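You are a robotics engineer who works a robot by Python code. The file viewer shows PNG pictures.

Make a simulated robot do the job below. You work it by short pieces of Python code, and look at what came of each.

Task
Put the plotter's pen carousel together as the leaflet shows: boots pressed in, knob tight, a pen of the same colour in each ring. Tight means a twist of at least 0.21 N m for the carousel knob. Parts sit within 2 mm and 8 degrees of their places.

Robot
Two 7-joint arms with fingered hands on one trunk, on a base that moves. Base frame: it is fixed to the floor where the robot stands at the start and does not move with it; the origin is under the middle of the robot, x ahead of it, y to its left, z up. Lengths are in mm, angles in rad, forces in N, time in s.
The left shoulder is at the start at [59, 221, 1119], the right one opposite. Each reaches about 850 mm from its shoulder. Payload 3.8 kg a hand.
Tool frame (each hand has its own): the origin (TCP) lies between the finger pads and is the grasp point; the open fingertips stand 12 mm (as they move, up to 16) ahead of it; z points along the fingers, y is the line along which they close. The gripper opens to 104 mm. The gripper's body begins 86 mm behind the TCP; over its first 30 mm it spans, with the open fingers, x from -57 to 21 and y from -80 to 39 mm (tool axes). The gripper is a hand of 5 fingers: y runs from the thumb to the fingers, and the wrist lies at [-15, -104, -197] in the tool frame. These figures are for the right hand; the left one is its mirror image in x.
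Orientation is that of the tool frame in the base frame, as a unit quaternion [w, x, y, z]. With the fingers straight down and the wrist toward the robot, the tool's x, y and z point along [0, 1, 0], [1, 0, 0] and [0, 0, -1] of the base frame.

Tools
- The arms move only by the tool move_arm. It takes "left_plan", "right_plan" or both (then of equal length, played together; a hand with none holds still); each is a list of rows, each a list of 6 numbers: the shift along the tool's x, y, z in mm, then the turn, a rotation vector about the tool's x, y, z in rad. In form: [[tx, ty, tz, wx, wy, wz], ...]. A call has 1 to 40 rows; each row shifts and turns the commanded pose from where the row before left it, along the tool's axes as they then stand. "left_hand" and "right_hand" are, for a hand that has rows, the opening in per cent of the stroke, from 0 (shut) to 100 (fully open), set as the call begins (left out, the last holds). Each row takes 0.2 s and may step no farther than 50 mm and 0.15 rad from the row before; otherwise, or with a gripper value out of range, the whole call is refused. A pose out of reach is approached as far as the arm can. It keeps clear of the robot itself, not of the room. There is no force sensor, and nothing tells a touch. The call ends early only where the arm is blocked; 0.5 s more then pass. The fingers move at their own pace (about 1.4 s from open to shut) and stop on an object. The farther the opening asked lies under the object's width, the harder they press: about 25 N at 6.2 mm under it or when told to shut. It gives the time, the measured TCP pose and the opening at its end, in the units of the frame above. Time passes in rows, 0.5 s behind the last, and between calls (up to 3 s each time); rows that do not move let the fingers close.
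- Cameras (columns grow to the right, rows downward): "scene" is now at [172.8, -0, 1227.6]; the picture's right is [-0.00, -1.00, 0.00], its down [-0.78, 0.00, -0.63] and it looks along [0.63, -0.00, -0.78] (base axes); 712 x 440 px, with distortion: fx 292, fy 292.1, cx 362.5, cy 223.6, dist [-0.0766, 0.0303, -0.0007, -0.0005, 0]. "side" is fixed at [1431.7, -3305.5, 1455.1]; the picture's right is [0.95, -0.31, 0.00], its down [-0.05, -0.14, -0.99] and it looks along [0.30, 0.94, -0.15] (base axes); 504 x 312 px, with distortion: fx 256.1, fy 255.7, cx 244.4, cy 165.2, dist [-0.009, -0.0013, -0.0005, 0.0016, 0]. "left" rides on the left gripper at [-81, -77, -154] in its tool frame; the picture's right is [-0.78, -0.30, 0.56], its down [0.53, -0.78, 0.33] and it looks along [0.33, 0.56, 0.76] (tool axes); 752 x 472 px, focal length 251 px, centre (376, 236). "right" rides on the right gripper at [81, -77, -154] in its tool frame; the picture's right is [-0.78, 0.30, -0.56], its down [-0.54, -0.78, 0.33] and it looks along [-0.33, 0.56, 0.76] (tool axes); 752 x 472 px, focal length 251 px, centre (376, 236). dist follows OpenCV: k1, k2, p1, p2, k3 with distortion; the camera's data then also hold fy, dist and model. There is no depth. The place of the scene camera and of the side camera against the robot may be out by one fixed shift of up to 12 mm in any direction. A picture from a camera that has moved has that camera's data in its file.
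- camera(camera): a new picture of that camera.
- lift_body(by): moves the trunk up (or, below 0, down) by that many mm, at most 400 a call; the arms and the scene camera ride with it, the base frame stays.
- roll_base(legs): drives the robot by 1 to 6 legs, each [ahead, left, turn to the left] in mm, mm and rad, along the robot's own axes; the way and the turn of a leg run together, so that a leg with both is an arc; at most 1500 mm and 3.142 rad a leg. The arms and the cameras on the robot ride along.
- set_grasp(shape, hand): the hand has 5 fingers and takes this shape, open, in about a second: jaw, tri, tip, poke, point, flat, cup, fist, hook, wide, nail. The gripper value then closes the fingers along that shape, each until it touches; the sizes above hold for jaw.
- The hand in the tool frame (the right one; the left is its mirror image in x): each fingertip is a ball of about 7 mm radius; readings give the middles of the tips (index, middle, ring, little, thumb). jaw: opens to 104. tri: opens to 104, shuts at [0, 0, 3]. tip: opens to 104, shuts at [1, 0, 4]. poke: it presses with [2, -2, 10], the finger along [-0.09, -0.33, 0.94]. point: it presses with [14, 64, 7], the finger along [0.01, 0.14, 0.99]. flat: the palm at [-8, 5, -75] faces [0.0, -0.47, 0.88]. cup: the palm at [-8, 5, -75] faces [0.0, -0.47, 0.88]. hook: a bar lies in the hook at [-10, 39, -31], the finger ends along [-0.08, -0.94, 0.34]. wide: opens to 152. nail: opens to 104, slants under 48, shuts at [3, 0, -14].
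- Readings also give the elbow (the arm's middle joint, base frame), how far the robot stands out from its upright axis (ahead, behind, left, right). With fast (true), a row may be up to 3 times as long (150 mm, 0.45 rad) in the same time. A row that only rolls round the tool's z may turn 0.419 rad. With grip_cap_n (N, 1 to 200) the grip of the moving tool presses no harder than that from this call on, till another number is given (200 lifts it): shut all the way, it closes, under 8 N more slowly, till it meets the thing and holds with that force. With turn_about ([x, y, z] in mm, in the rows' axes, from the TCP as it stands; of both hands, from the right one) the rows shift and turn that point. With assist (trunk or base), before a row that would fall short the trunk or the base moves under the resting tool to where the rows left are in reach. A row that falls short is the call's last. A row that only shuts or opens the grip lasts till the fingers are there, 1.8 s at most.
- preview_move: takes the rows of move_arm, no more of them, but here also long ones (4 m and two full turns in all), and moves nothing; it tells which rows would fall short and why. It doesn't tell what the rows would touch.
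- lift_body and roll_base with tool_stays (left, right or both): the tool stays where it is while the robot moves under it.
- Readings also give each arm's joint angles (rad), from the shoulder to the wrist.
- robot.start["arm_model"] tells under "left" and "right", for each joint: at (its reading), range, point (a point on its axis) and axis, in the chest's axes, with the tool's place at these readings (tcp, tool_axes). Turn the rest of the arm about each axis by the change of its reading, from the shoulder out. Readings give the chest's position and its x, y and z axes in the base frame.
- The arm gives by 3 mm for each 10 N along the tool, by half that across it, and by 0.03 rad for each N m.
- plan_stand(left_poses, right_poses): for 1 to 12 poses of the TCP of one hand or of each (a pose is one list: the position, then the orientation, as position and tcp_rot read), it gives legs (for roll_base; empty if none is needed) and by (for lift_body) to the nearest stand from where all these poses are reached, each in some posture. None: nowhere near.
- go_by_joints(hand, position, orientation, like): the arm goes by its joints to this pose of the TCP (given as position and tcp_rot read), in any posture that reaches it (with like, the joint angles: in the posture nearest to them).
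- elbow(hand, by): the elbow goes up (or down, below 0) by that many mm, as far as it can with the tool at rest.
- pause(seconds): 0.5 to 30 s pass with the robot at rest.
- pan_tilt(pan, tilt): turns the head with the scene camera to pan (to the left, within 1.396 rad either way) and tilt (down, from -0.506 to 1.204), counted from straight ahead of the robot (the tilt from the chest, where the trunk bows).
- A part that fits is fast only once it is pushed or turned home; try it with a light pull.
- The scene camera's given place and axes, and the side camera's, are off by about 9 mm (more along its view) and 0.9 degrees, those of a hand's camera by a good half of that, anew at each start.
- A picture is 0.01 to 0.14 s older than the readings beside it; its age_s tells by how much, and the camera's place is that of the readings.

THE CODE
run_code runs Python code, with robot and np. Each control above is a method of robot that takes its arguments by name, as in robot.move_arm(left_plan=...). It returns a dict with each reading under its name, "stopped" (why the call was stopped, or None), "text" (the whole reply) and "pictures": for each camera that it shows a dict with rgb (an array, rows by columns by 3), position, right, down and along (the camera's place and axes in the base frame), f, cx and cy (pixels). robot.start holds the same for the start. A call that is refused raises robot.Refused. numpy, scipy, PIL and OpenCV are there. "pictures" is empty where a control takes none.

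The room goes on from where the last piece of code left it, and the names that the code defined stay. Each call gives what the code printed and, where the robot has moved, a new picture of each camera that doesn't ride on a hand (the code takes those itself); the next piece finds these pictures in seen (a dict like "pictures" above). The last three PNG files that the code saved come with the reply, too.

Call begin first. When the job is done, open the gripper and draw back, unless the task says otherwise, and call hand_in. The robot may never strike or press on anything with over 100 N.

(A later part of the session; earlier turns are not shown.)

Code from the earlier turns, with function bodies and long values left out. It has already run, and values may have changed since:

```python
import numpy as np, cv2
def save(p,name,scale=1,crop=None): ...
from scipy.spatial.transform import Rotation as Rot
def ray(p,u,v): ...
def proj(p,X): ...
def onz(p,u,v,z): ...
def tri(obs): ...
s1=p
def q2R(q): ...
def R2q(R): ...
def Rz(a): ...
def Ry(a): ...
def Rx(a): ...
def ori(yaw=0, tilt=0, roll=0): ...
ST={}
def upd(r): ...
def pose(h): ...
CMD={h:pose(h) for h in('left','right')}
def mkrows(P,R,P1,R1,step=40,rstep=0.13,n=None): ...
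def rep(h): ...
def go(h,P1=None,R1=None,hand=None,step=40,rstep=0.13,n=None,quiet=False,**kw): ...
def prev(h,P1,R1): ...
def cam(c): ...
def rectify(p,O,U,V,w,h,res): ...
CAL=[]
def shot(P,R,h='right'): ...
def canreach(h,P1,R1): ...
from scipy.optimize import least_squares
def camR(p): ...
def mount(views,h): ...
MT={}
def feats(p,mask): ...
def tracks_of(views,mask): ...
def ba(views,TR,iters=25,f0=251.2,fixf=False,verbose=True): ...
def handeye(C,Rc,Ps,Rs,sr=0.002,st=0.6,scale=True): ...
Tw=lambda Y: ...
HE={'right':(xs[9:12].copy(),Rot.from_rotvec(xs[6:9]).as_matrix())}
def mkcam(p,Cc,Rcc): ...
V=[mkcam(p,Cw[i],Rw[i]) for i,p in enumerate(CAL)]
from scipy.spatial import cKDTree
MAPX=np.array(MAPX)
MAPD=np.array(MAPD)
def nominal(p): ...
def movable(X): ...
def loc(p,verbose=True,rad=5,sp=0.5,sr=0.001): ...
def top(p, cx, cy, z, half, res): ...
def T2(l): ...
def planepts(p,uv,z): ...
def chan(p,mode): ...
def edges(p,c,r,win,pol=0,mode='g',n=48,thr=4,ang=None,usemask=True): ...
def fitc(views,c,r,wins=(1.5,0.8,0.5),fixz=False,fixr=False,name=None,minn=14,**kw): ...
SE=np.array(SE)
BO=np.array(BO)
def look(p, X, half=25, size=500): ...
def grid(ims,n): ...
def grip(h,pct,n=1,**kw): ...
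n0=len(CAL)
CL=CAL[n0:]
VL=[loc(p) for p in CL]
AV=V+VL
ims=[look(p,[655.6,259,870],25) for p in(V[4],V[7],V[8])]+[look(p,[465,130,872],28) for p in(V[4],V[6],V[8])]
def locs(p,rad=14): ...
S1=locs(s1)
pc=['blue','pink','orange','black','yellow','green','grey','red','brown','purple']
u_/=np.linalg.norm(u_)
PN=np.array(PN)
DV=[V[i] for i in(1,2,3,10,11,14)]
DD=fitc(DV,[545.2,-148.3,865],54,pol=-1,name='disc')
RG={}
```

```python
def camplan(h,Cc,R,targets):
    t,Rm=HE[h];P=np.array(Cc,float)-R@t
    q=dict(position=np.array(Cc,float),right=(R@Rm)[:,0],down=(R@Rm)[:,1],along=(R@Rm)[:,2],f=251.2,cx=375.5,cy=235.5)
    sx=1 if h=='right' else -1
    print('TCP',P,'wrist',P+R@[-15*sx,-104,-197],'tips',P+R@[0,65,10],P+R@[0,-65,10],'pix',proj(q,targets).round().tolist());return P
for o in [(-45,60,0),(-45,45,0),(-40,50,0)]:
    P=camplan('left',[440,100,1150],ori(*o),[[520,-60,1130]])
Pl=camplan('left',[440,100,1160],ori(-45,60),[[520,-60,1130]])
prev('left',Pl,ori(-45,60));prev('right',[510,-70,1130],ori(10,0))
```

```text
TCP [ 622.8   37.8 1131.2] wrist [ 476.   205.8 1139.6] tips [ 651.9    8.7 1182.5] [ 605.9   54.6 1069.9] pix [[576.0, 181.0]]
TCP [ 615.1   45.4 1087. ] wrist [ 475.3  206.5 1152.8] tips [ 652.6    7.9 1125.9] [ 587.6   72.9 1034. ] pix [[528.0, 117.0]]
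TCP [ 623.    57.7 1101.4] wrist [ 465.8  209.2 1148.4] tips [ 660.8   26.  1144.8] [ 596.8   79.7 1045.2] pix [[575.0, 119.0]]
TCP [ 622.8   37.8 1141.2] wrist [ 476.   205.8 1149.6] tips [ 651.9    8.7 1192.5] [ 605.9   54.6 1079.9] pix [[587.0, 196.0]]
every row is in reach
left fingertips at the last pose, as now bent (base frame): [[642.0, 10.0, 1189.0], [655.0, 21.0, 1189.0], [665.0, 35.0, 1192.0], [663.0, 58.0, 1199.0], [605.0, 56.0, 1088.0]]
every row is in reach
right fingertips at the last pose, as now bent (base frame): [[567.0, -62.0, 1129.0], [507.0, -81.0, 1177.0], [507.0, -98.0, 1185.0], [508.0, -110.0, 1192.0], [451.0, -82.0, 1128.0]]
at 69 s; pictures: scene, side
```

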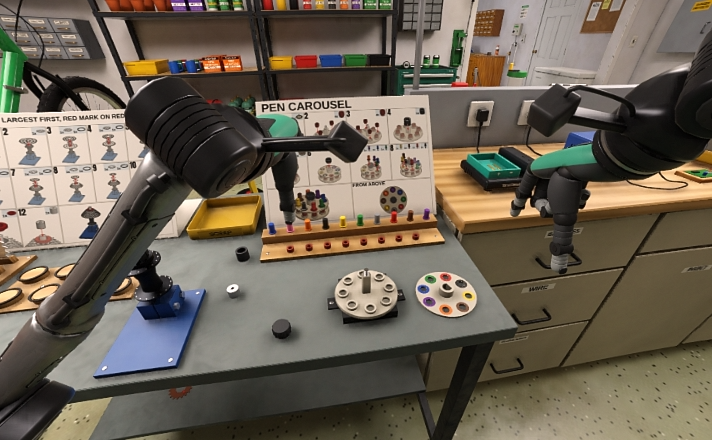

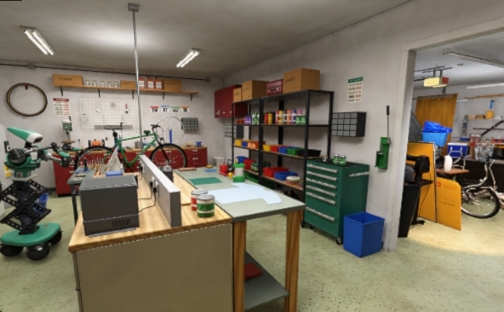

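```python
go('left',Pl,ori(-45,60));print(ST['left_elbow'])
go('right',[480,-30,1145],ori(15,0))
def sideview(pl,Pt,Rt,half=50,res=0.2,zc=-20,x=0):
    # picture on the tool's y-z plane seen from +x: right = -y ... as seen
    return rectify(pl,Pt+Rt@[x,half,zc-half],Rt@[0,-1,0],Rt@[0,0,1],2*half-res/2,2*half-res/2,res)
def gridlines(im,half,res,zc,stepmm=10):
    im=im.copy()
    for v in range(-100,101,stepmm):
        u=int(round((half-v)/res));w=int(round((v-zc+half)/res))
        col=(255,255,0) if v==0 else (0,255,255)
        if 0<=u<im.shape[1]: im[::4,u]=col
        if 0<=w<im.shape[0]: im[w,::4]=col
    return im
ims=[];FG={}
for sh in('tip','nail'):
    upd(robot.set_grasp(shape=sh,hand='right'))
    for pct in(25,14,0):
        grip('right',pct);robot.pause(seconds=0.5)
        pl=nominal(cam('left'));pr=nominal(cam('right'));FG[sh,pct]=(pl,pr)
        print(sh,pct,ST['right_opening'],ST['right_fingertips'][0],ST['right_fingertips'][4])
        ims.append(gridlines(sideview(pl,pr['Pt'],pr['Rt']),50,0.2,-20))
    grip('right',60)
save(grid(ims,3),'a.png');save(pl,'b.png',2)
```

```text
left t 71.3 P [ 624.5   36.9 1140.7] err [ 1.7 -0.9 -0.5] rot err [0.21, -0.27, 0.27] open 103.5 stop None
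[258.5, 396.9, 994.9]
right t 73.0 P [ 478.1  -31.5 1145.5] err [-1.9 -1.5  0.5] rot err [0.16, 0.02, -0.14] open 103.4 stop None
tip 25 26.4 [1.1, 17.0, 3.4] [-0.1, -18.6, 3.2]
tip 14 11.5 [0.2, 13.6, 4.1] [-0.5, -15.2, 2.7]
tip 0 0.2 [3.1, 1.5, 3.9] [0.1, -6.4, 2.8]
nail 25 25.3 [1.3, 19.2, -13.7] [2.3, -20.7, -15.4]
nail 14 13.0 [2.8, 14.2, -13.3] [3.1, -14.5, -14.9]
nail 0 0.1 [3.6, 4.3, -12.8] [3.2, -7.1, -14.8]
at 90 s; pictures: scene, side, a.png, b.png
```

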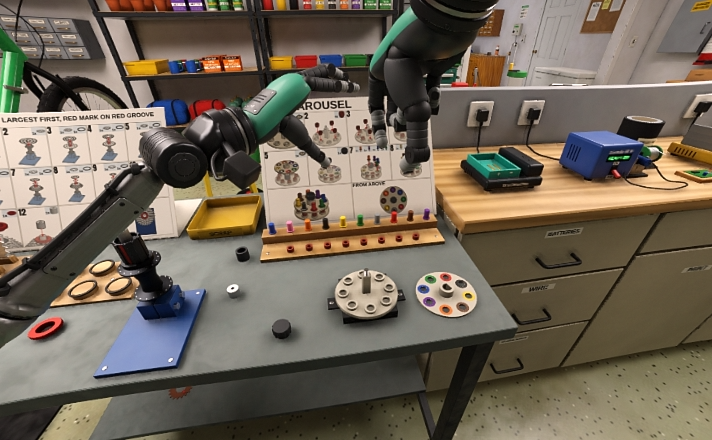

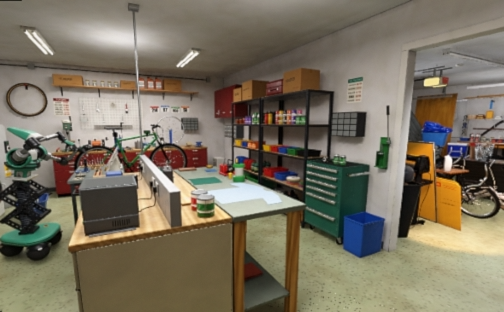

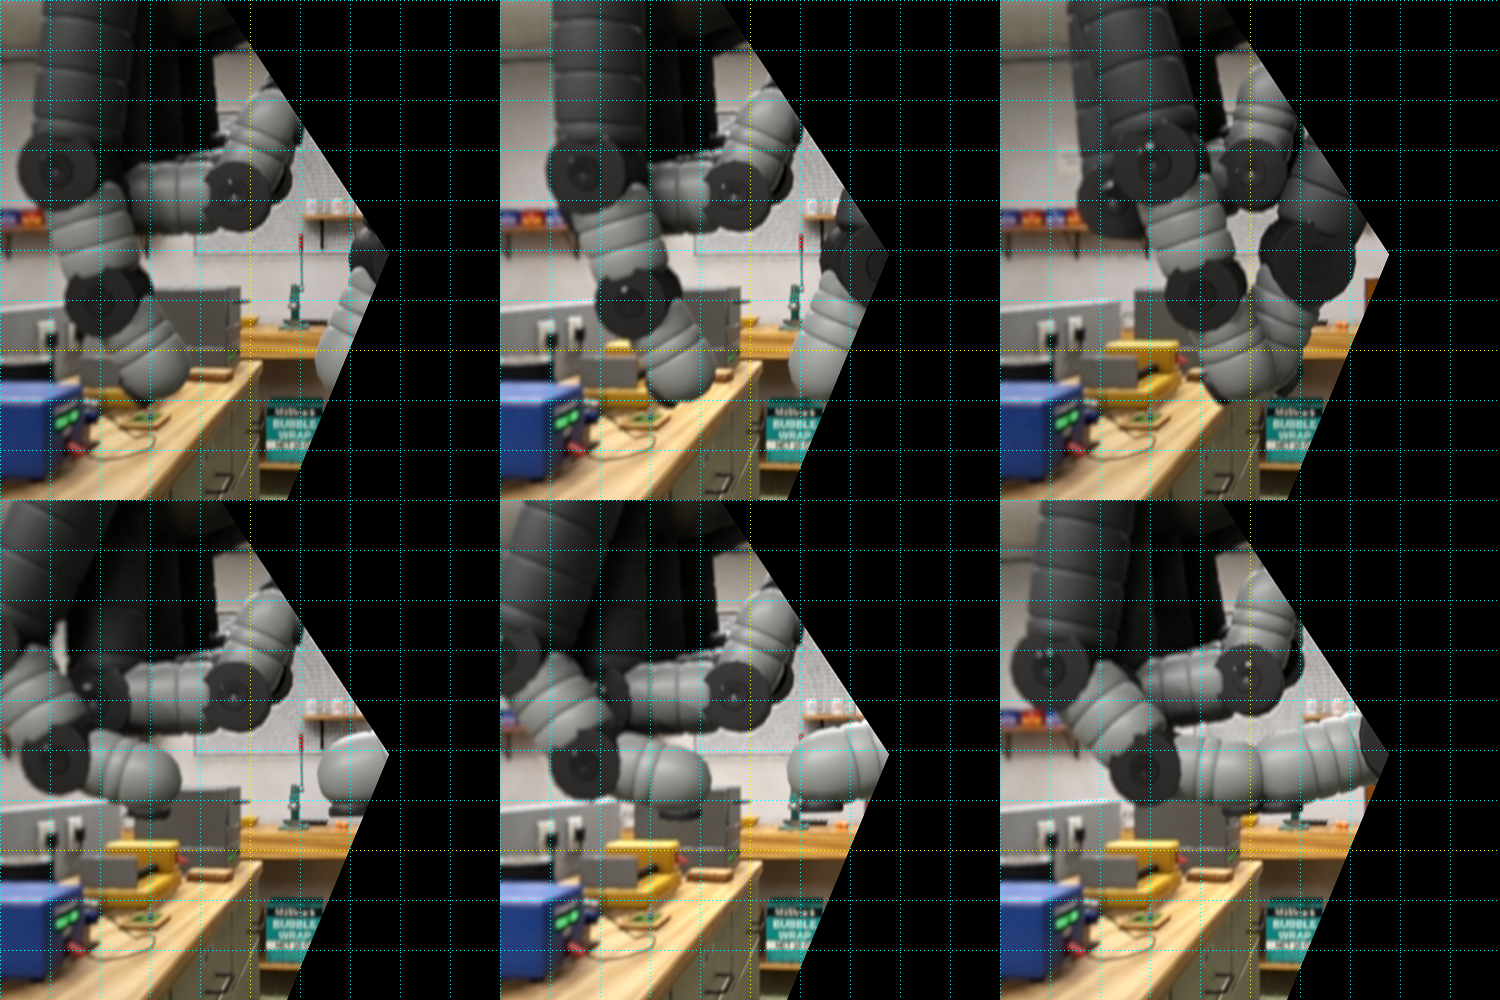

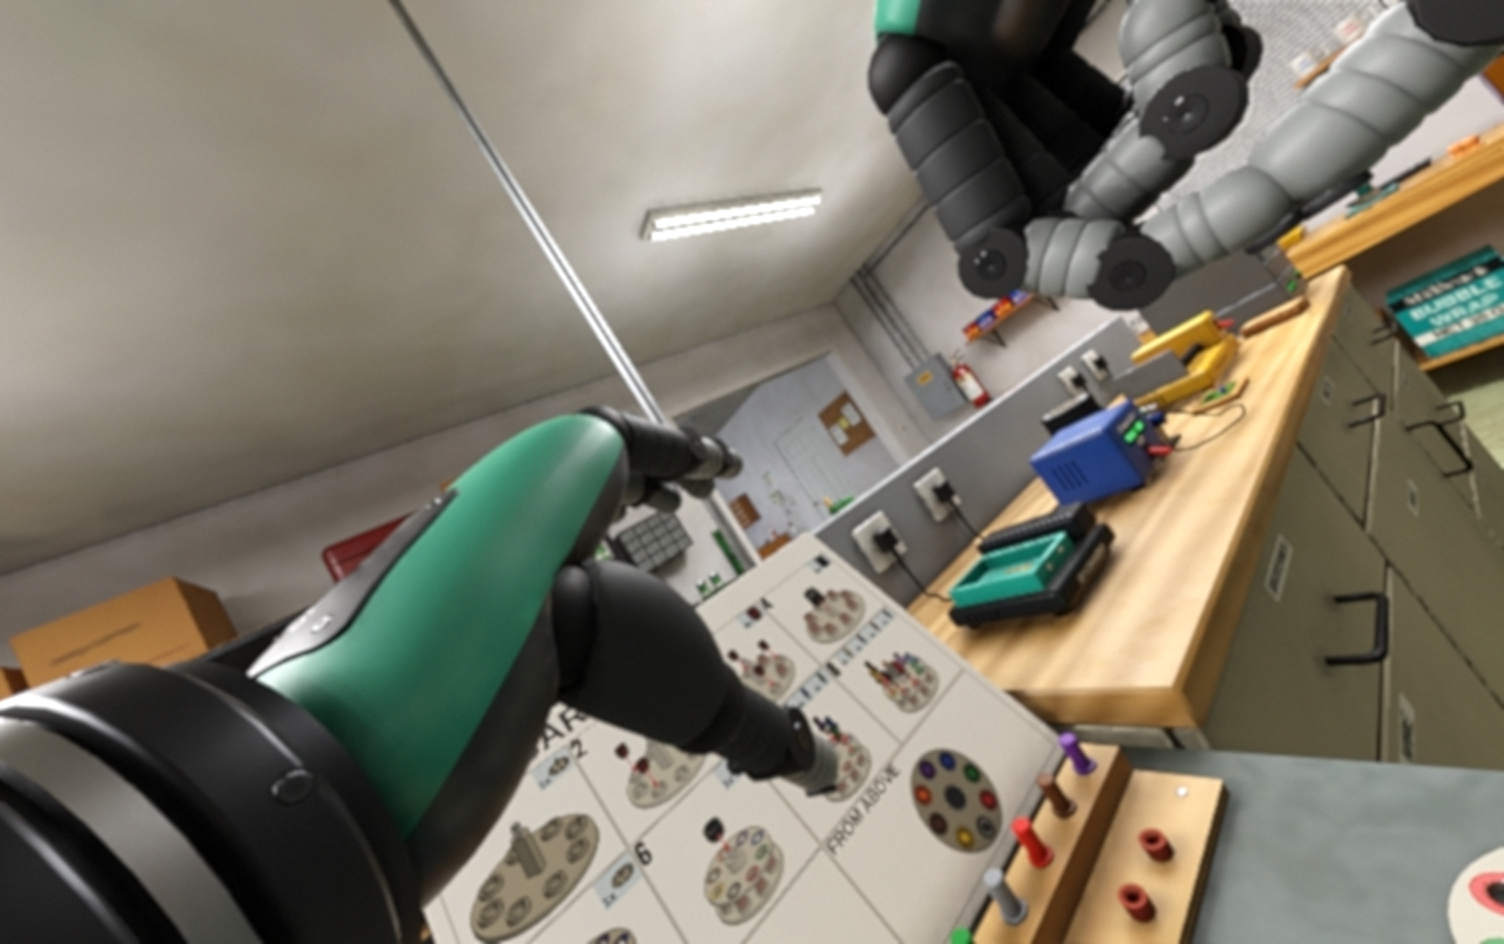

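```python
for k in(2,4,5):
    fitc(AV,BO[k,:3]+[0,0,0.5],7.0,mode='r',pol=-1,ang=(140,220),n=24,minn=10,name='top near edge',fixr=True)
    fitc(AV,BO[k,:3]+[0,0,0.5],7.0,mode='gr',pol=1,ang=(-60,60),n=24,minn=10,name='top far edge',fixr=True)
    fitc(AV,BO[k,:3]+[0,0,-6.5],7.0,mode='gr',pol=1,ang=(120,240),n=24,minn=10,name='bottom edge',fixr=True)
T=[[533,-5,890],[690,-40,880]]
for Cc,o in [([390,130,990],(-5,60,0)),([390,130,990],(-10,70,0)),([390,120,980],(-10,60,-15)),([390,120,980],(-10,60,15))]:
    camplan('left',Cc,ori(*o),T)
```

```text
top near edge [672.6, 76.08, 878.54, 7.0] views 20 n 470 med 0.15
top far edge [672.94, 76.01, 879.32, 7.0] views 17 n 383 med 0.19
bottom edge [672.61, 76.1, 870.97, 7.0] views 20 n 458 med 0.18
top near edge [684.33, -1.03, 878.59, 7.0] views 20 n 443 med 0.2
top far edge [684.92, -1.01, 879.25, 7.0] views 16 n 339 med 0.19
bottom edge [684.44, -0.95, 871.1, 7.0] views 20 n 449 med 0.19
top near edge [690.72, -39.42, 878.09, 7.0] views 18 n 400 med 0.24
top far edge [690.41, -39.44, 879.45, 7.0] views 15 n 334 med 0.24
bottom edge [690.51, -39.44, 870.93, 7.0] views 18 n 414 med 0.21
TCP [570.  199.8 971.2] wrist [349.5 234.2 979.6] tips [ 611.   196.2 1022.5] [546.2 201.9 909.9] pix [[904.0, 245.0], [666.0, 220.0]]
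TCP [ 576.   183.7 1001.6] wrist [361.3 236.8 971.2] tips [ 607.2  178.3 1059.2] [563.4 186.  937.1] pix [[949.0, 336.0], [680.0, 288.0]]
TCP [581.9 127.9 952.9] wrist [383.1 229.4 956. ] tips [ 621.7  118.2 1004.4] [557.7 129.5 891.8] pix [[637.0, 308.0], [527.0, 276.0]]
TCP [558.6 215.8 975. ] wrist [335.5 218.1 982. ] tips [ 599.3  211.2 1026.4] [535.3 222.5 913.8] pix [[1054.0, 141.0], [728.0, 160.0]]
at 90 s; pictures: none, as the robot has not moved
```

```python
upd(robot.set_grasp(shape='tip',hand='right'));grip('right',16)
go('right',[430,-60,1190],ori(-10,0))
robot.pause(seconds=0.5)
pr=nominal(cam('right'));ps=cam('scene')
SCOFF=(camR(s1).T@(S1['position']-s1['position']),camR(s1).T@camR(S1))
def nscene(p):
    R=camR(p);R2=R@SCOFF[1];o=dict(p);o.update(position=p['position']+R@SCOFF[0],right=R2[:,0],down=R2[:,1],along=R2[:,2],cx=p['cx']-.5,cy=p['cy']-.5);return o
ps=nscene(ps)
def frontview(pl,Pt,Rt,half=60,res=0.2,zc=-30,y=10):
    return gridlines(rectify(pl,Pt+Rt@[half,y,zc-half],Rt@[-1,0,0],Rt@[0,0,1],2*half-res/2,2*half-res/2,res),half,res,zc)
im1=frontview(ps,pr['Pt'],pr['Rt'])
go('right',[430,-60,1190],ori(-40,0));robot.pause(seconds=0.5)
pr=nominal(cam('right'));ps=nscene(cam('scene'))
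im2=frontview(ps,pr['Pt'],pr['Rt'])
save(np.clip(grid([im1,im2],2).astype(float)*1.5,0,255).astype(np.uint8),'a.png');print(ST['right_joint angles'],ST['right_fingertips'])
```

```text
right t 93.7 P [ 428.3  -61.6 1190.1] err [-1.7 -1.6  0.1] rot err [0.4, -0.12, -0.3] open 15.1 stop None
right t 95.7 P [ 428.5  -61.3 1190. ] err [-1.5 -1.3  0. ] rot err [0.25, -0.26, 0.05] open 15.1 stop None
[2.662, 0.424, -1.74, 1.758, -1.332, 1.883, -1.271] [[-0.4, 14.4, 4.1], [-8.2, -3.1, -46.9], [-24.8, -7.1, -55.1], [-36.3, -8.8, -62.8], [0.8, -15.7, 2.9]]
at 96 s; pictures: scene, side, a.png
```

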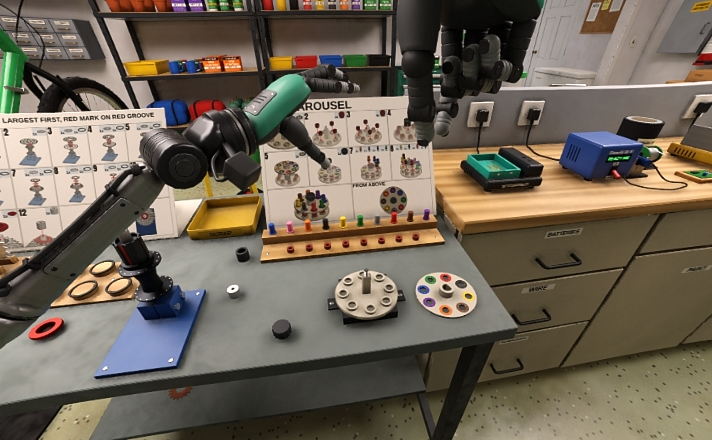

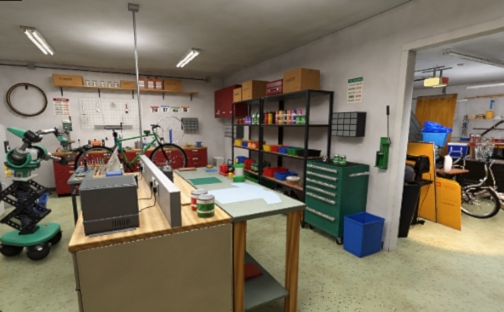

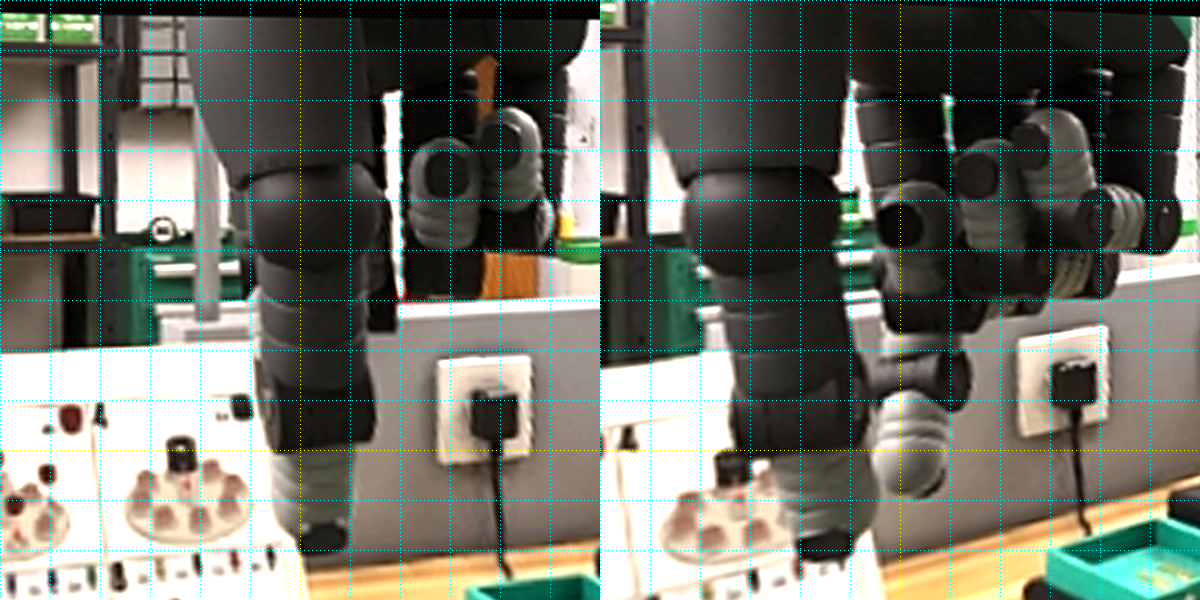

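```python
go('right',[560,-170,1080],ori(0,0))
upd(robot.set_grasp(shape='fist',hand='left'))
Ro=ori(-10,60,-15);Po=camplan('left',[390,130,990],Ro,T)
go('left',Po+[0,0,150],Ro);print(ST['left_elbow'])
prev('left',Po,Ro)
ub=np.array([np.cos(np.radians(8.78)),np.sin(np.radians(8.78)),0]);vb=np.array([-ub[1],ub[0],0])
ims=[]
for z in(871,891):
  for p in (V[10],V[14]):
    O=np.array([*BO[4,:2],z])+ub*80+vb*50
    im=rectify(p,O,-vb,-ub,99.9,119.9,0.2)
    for d in range(-40,81,10): im[min(int((80-d)/.2),599),::4]=(255,255,0) if d==0 else (0,255,255)
    ims.append(im)
save(grid(ims,2),'a.png')
```

```text
right t 98.0 P [ 558.8 -171.5 1080.1] err [-1.2 -1.5  0.1] rot err [0.16, -0.49, -0.16] open 15.1 stop None
TCP [581.9 137.9 962.9] wrist [383.1 239.4 966. ] tips [ 621.7  128.2 1014.4] [557.7 139.5 901.8] pix [[661.0, 316.0], [539.0, 281.0]]
left t 101.1 P [ 583.1  137.2 1111.9] err [ 1.2 -0.7 -1. ] rot err [0.05, -0.15, -0.06] open 0.1 stop None
[175.1, 392.0, 906.1]
every row is in reach
left fingertips at the last pose, as now bent (base frame): [[534.0, 156.0, 986.0], [540.0, 170.0, 982.0], [539.0, 186.0, 981.0], [541.0, 198.0, 981.0], [569.0, 125.0, 990.0]]
at 101 s; pictures: scene, side, a.png
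```

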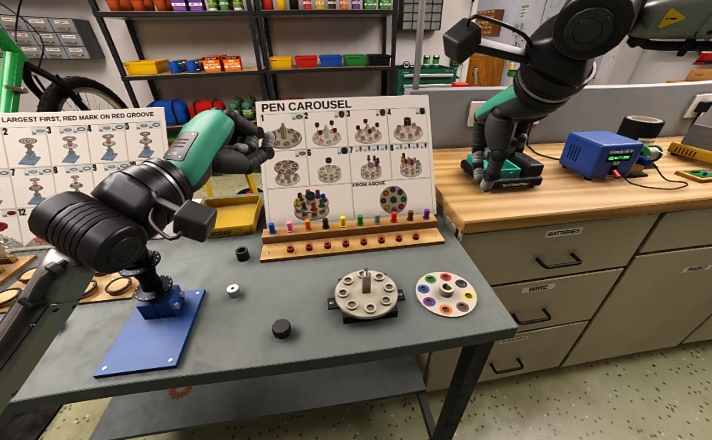

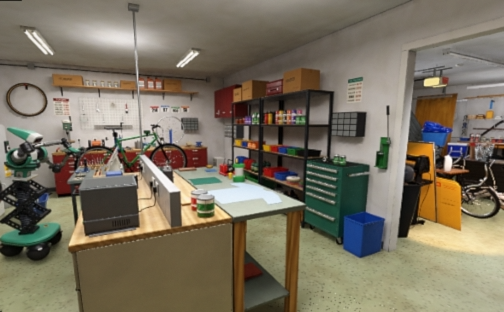

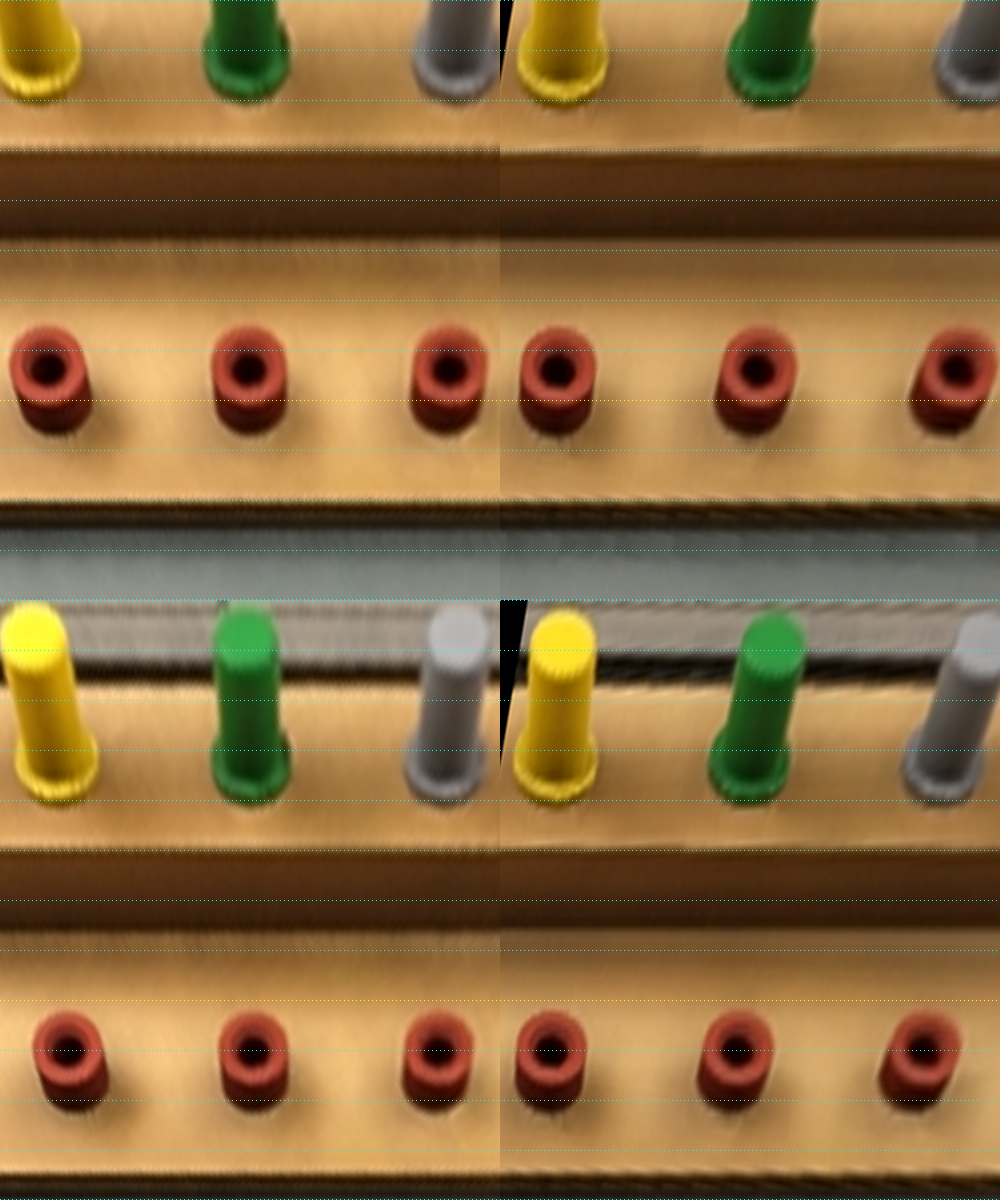

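```python
go('left',Po,Ro,step=25);print(ST['left_elbow'])
def see(h='right',wait=True,verbose=False):
    if wait: upd(robot.pause(seconds=0.5))
    return loc(cam(h),verbose=verbose)
def servo(P,R,h='right',tol=0.3,maxit=5,verbose=True,off=np.zeros(3),axes=(1,1,1)):
    # bring tool point off to P
    P=np.array(P,float)
    for i in range(maxit+1):
        p=see(h,wait=False)
        e=(P-(p['Pt']+p['Rt']@off))*axes;w=Rot.from_matrix(R@p['Rt'].T).as_rotvec()
        if verbose: print(' servo e',e.round(2).tolist(),'deg',np.degrees(w).round(2).tolist())
        if (np.abs(e).max()<tol and np.degrees(np.abs(w)).max()<0.6) or i==maxit: return p
        Pc,Rc_=CMD[h]
        if np.degrees(np.abs(w)).max()<0.4: w=w*0
        go(h,Pc+e,Rot.from_rotvec(w).as_matrix()@Rc_,quiet=True,n=2)
BZ=879.2
Rb=ori(-30,0)
b=np.r_[BO[4,:2],0]
canreach('right',b+[0,0,882],Rb)
go('right',b+[0,0,990],Rb,hand=27)
go('right',b+[0,0,905],Rb,step=25)
p=servo(b+[0,0,903],Rb)
print(ST['right_fingertips'],ST['right_joint angles'])
pl=see('left',verbose=True)
save(pl,'a.png',2);save(p,'b.png',2)
```

```text
left t 102.7 P [582.5 136.2 959.9] err [ 0.6 -1.7 -3. ] rot err [0.16, -0.12, 0.1] open 0.1 stop None
[97.1, 364.7, 867.3]
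right t 104.4 P [682.8  -1.3 989.6] err [-1.6 -0.3 -0.4] rot err [-0.1, -0.06, -0.25] open 26.2 stop None
right t 105.8 P [685.2  -3.7 906.8] err [ 0.8 -2.7  1.8] rot err [-0.14, -0.21, -0.25] open 26.2 stop None
 servo e [-1.19, 1.96, -3.24] deg [0.06, 0.21, 0.19]
 servo e [0.95, -0.38, -0.45] deg [0.12, 0.13, 0.2]
 servo e [0.36, -0.72, 0.06] deg [0.05, 0.14, 0.18]
 servo e [-0.73, 0.48, 0.97] deg [0.11, 0.13, 0.21]
 servo e [-0.16, -0.08, -0.02] deg [0.07, 0.17, 0.16]
[[0.2, 20.1, 4.8], [-8.2, -3.1, -46.9], [-24.8, -7.1, -55.1], [-36.3, -8.8, -62.8], [0.1, -22.3, 3.2]] [1.887, -0.026, -1.927, 0.876, -1.888, 1.309, -1.62]
loc n 63 med 0.31 Pt [584.58, 136.58, 961.83] vs read [0.06, 0.03, 1.18]
at 109 s; pictures: scene, side, a.png, b.png
```

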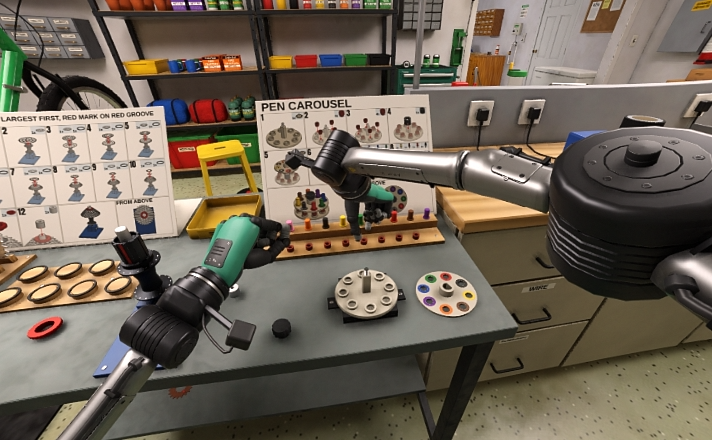

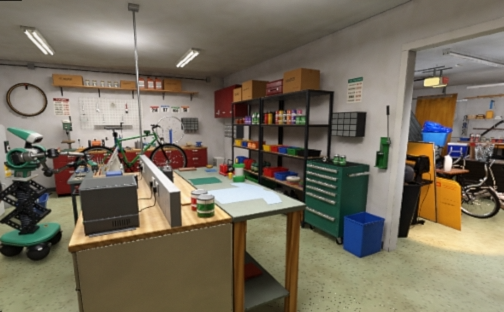

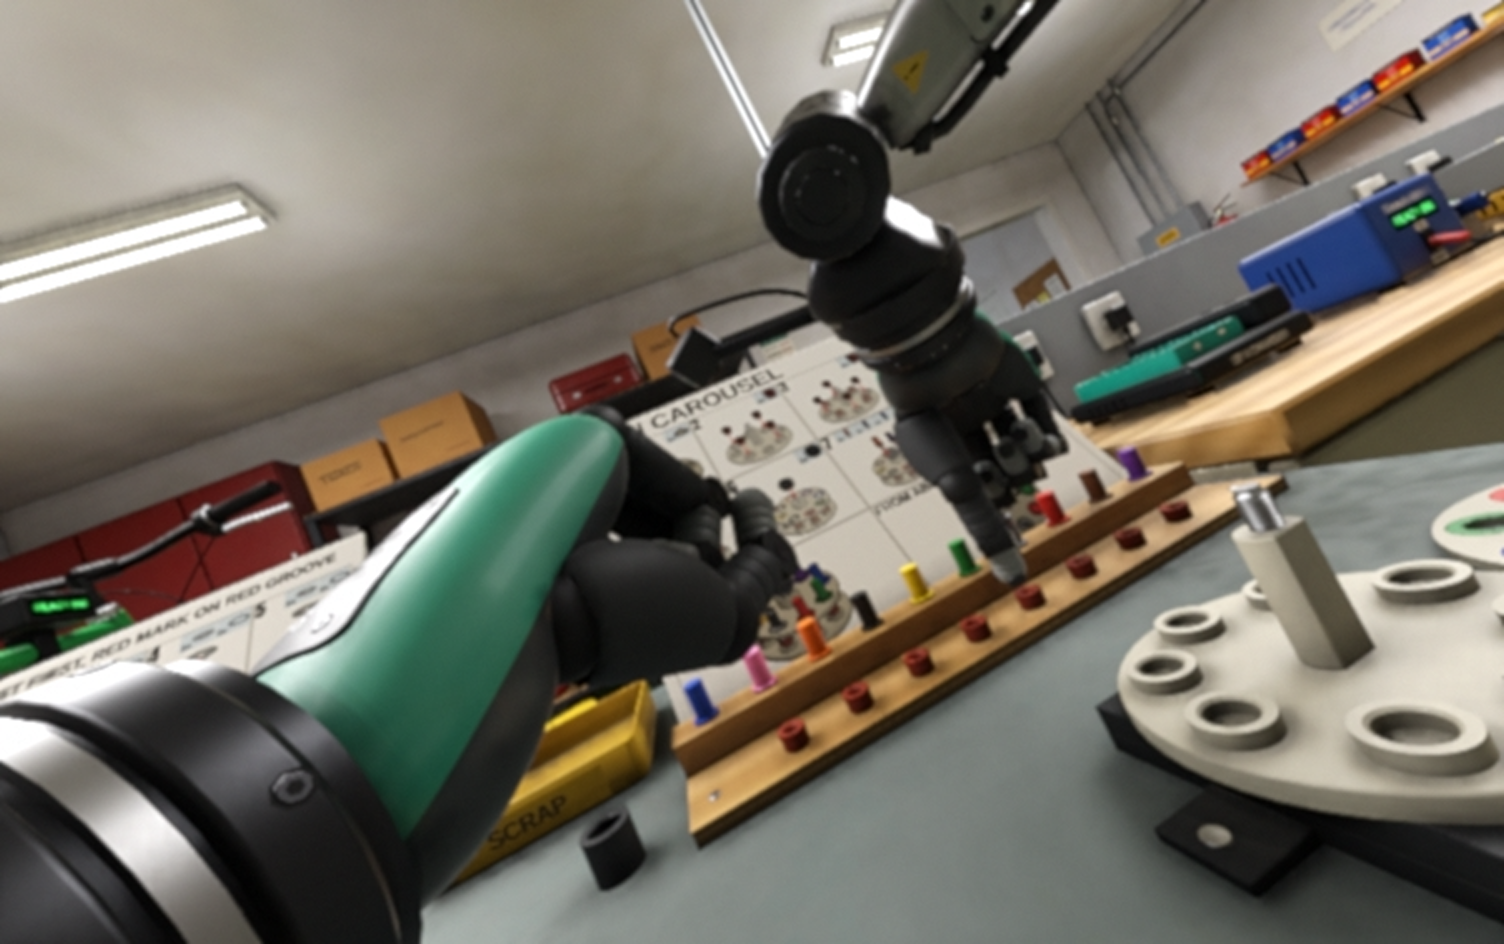

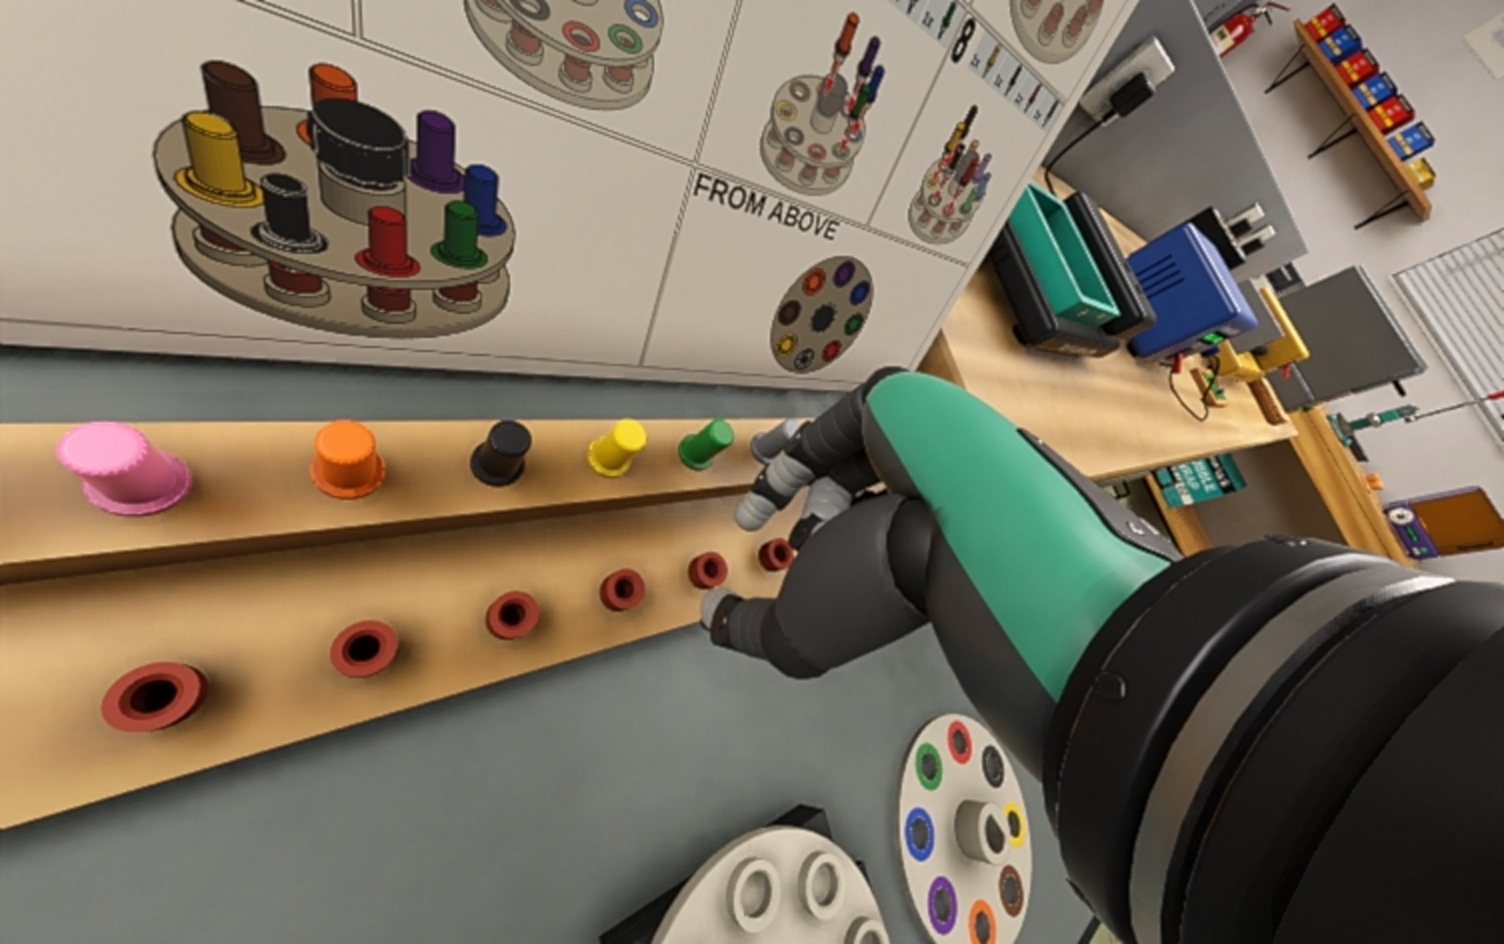

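```python
def rel(h,d,**kw):
    return go(h,CMD[h][0]+np.array(d,float),None,**kw)
def tl(p,X): return p['Rt'].T@(np.array(X)-p['Pt'])
OFF=np.array([0.2,-0.6,0])
rel('right',[0,0,-18],n=4)
for i in range(2):
    p=see();print(p['Pt'].round(2).tolist())
p=servo(b+[0,0,882.5],Rb,off=OFF,tol=0.35)
ps=nscene(cam('scene'));pl=see('left',wait=False)
X=[*BO[4,:2],880]
save(grid([look(p,X,30),look(pl,X,30),look(ps,X,30)],3),'a.png')
print(ST['right_fingertips'])
```

```text
right t 110.6 P [684.9  -0.2 885.5] err [ 1.1 -0.5  1.2] rot err [-0.14, -0.21, -0.25] open 26.2 stop None
[684.09, -0.61, 885.58]
[684.23, -0.74, 885.55]
 servo e [0.62, -0.74, -3.09] deg [0.09, 0.13, 0.17]
 servo e [0.02, 0.35, 0.0] deg [0.07, 0.12, 0.2]
 servo e [-0.05, 0.39, -0.2] deg [0.13, 0.15, 0.18]
 servo e [-0.08, -0.08, 0.6] deg [0.08, 0.16, 0.17]
 servo e [-0.32, 0.02, 0.26] deg [0.09, 0.15, 0.17]
[[0.2, 20.1, 4.8], [-8.2, -3.1, -46.9], [-24.8, -7.1, -55.1], [-36.3, -8.8, -62.8], [0.1, -22.3, 3.2]]
at 114 s; pictures: scene, side, a.png
```

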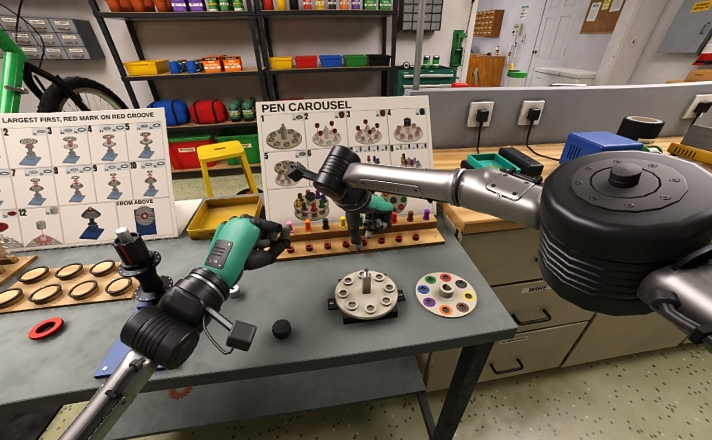

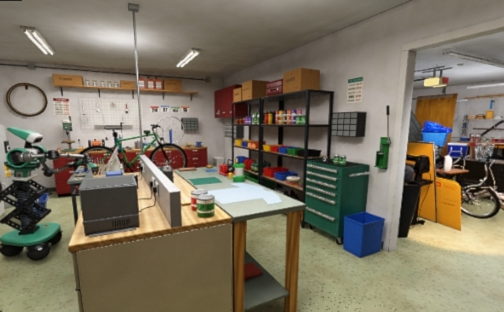

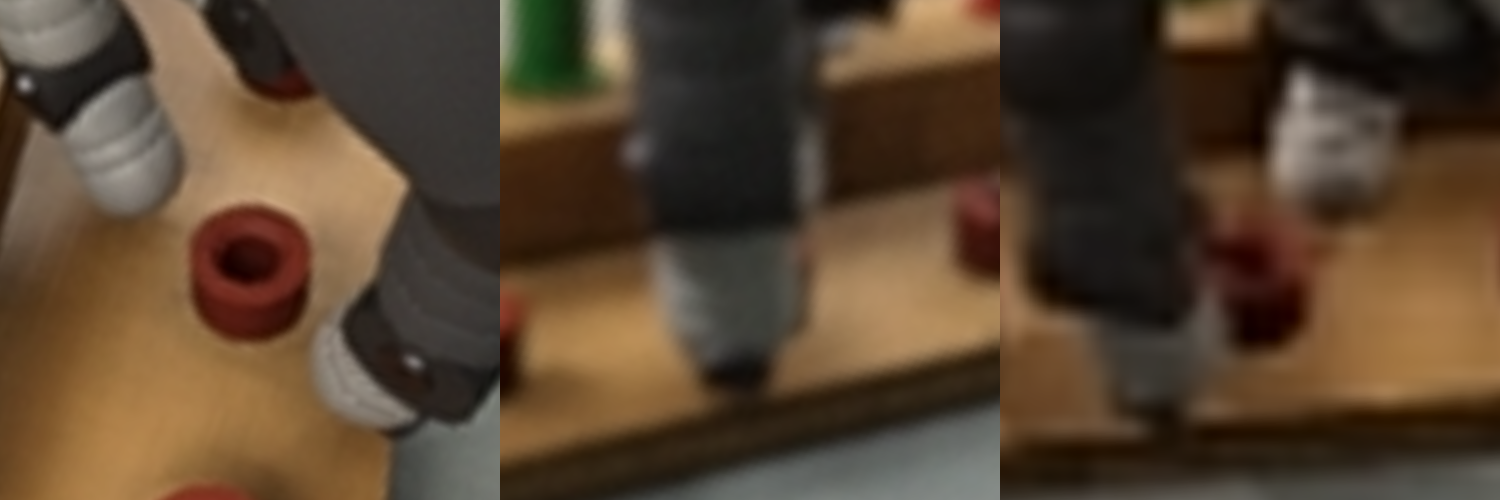

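```python
grip('right',0,grip_cap_n=6);print(ST['right_opening'],ST['right_fingertips'])
p1=see(verbose=True);print(ST['right_opening'])
rel('right',[0,0,20],n=5)
p2=see(verbose=True);print(ST['right_opening'],ST['right_fingertips'])
ps=nscene(cam('scene'));pl=see('left',wait=False)
X2=p2['Pt']+[0,0,-5]
save(grid([look(p1,X,20),look(p2,p2['Pt']+(X-p1['Pt']),20),look(pl,X2,30),look(ps,X2,30)],2),'a.png')
```

```text
10.0 [[0.9, 10.4, 4.6], [-9.0, -2.9, -51.3], [-25.7, -6.6, -59.8], [-36.3, -7.8, -66.7], [0.1, -14.7, 2.3]]
loc n 161 med 0.83 Pt [685.14, -1.36, 882.6] vs read [-0.6, -0.25, 0.22]
8.9
right t 117.6 P [684.6  -0.8 902.8] err [ 0.3 -1.1  1.2] rot err [-0.14, -0.21, -0.25] open 8.9 stop None
loc n 235 med 0.69 Pt [684.13, -1.33, 902.36] vs read [-0.81, 0.12, -0.25]
8.9 [[0.9, 10.4, 5.0], [-8.2, -2.9, -54.1], [-24.7, -6.0, -60.6], [-37.0, -7.9, -66.2], [-0.3, -14.5, 2.9]]
at 118 s; pictures: scene, side, a.png
```

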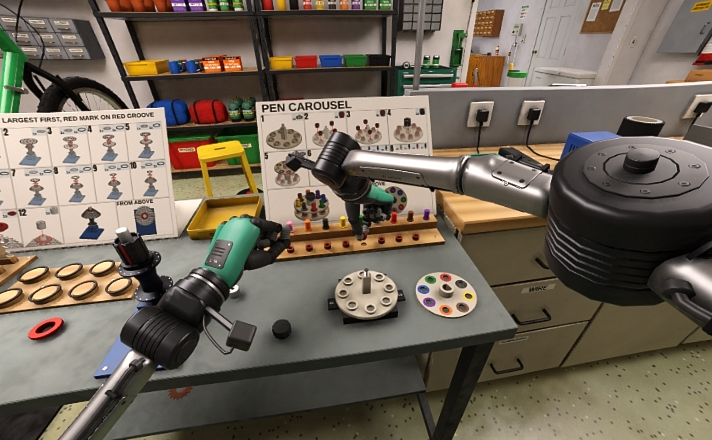

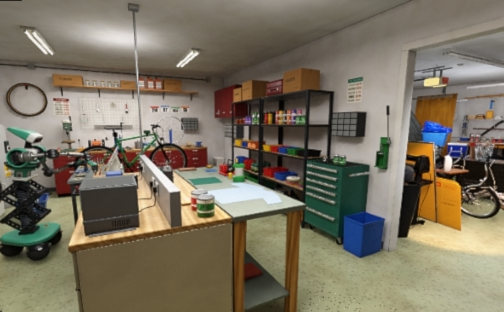

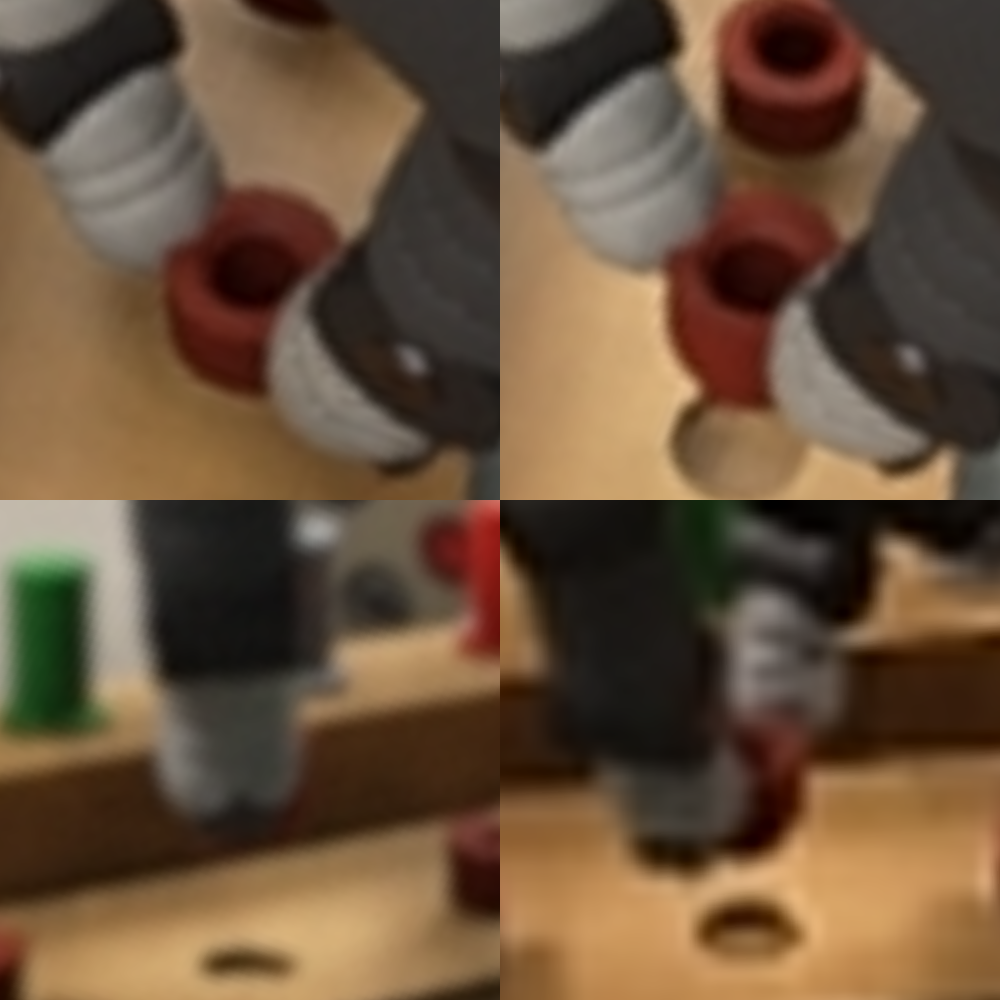

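```python
rel('right',[0,0,70])
go('right',[570,-10,965],ori(30,0))
p=see(verbose=True);pl=see('left',wait=False,verbose=True);ps=nscene(cam('scene'))
X2=p['Pt']+[0,0,-8]
save(grid([look(p,X2,20),look(pl,X2,20),look(ps,X2,20)],3),'a.png');save(pl,'b.png',2)
print(ST['right_opening'],ST['right_joint angles'])
```

```text
right t 119.0 P [684.6  -0.5 972.8] err [ 0.3 -0.8  1.2] rot err [-0.14, -0.21, -0.1] open 8.9 stop None
right t 121.1 P [568.5 -10.8 966.7] err [-1.5 -0.8  1.7] rot err [0.03, -0.41, -0.16] open 9.2 stop None
loc n 772 med 0.3 Pt [570.72, -11.06, 966.43] vs read [0.87, 0.05, -0.45]
loc n 109 med 0.34 Pt [584.36, 136.53, 962.11] vs read [0.09, -0.02, 0.94]
9.2 [1.988, 0.576, -1.742, 1.707, -1.789, 0.984, -2.416]
at 122 s; pictures: scene, side, a.png, b.png
```

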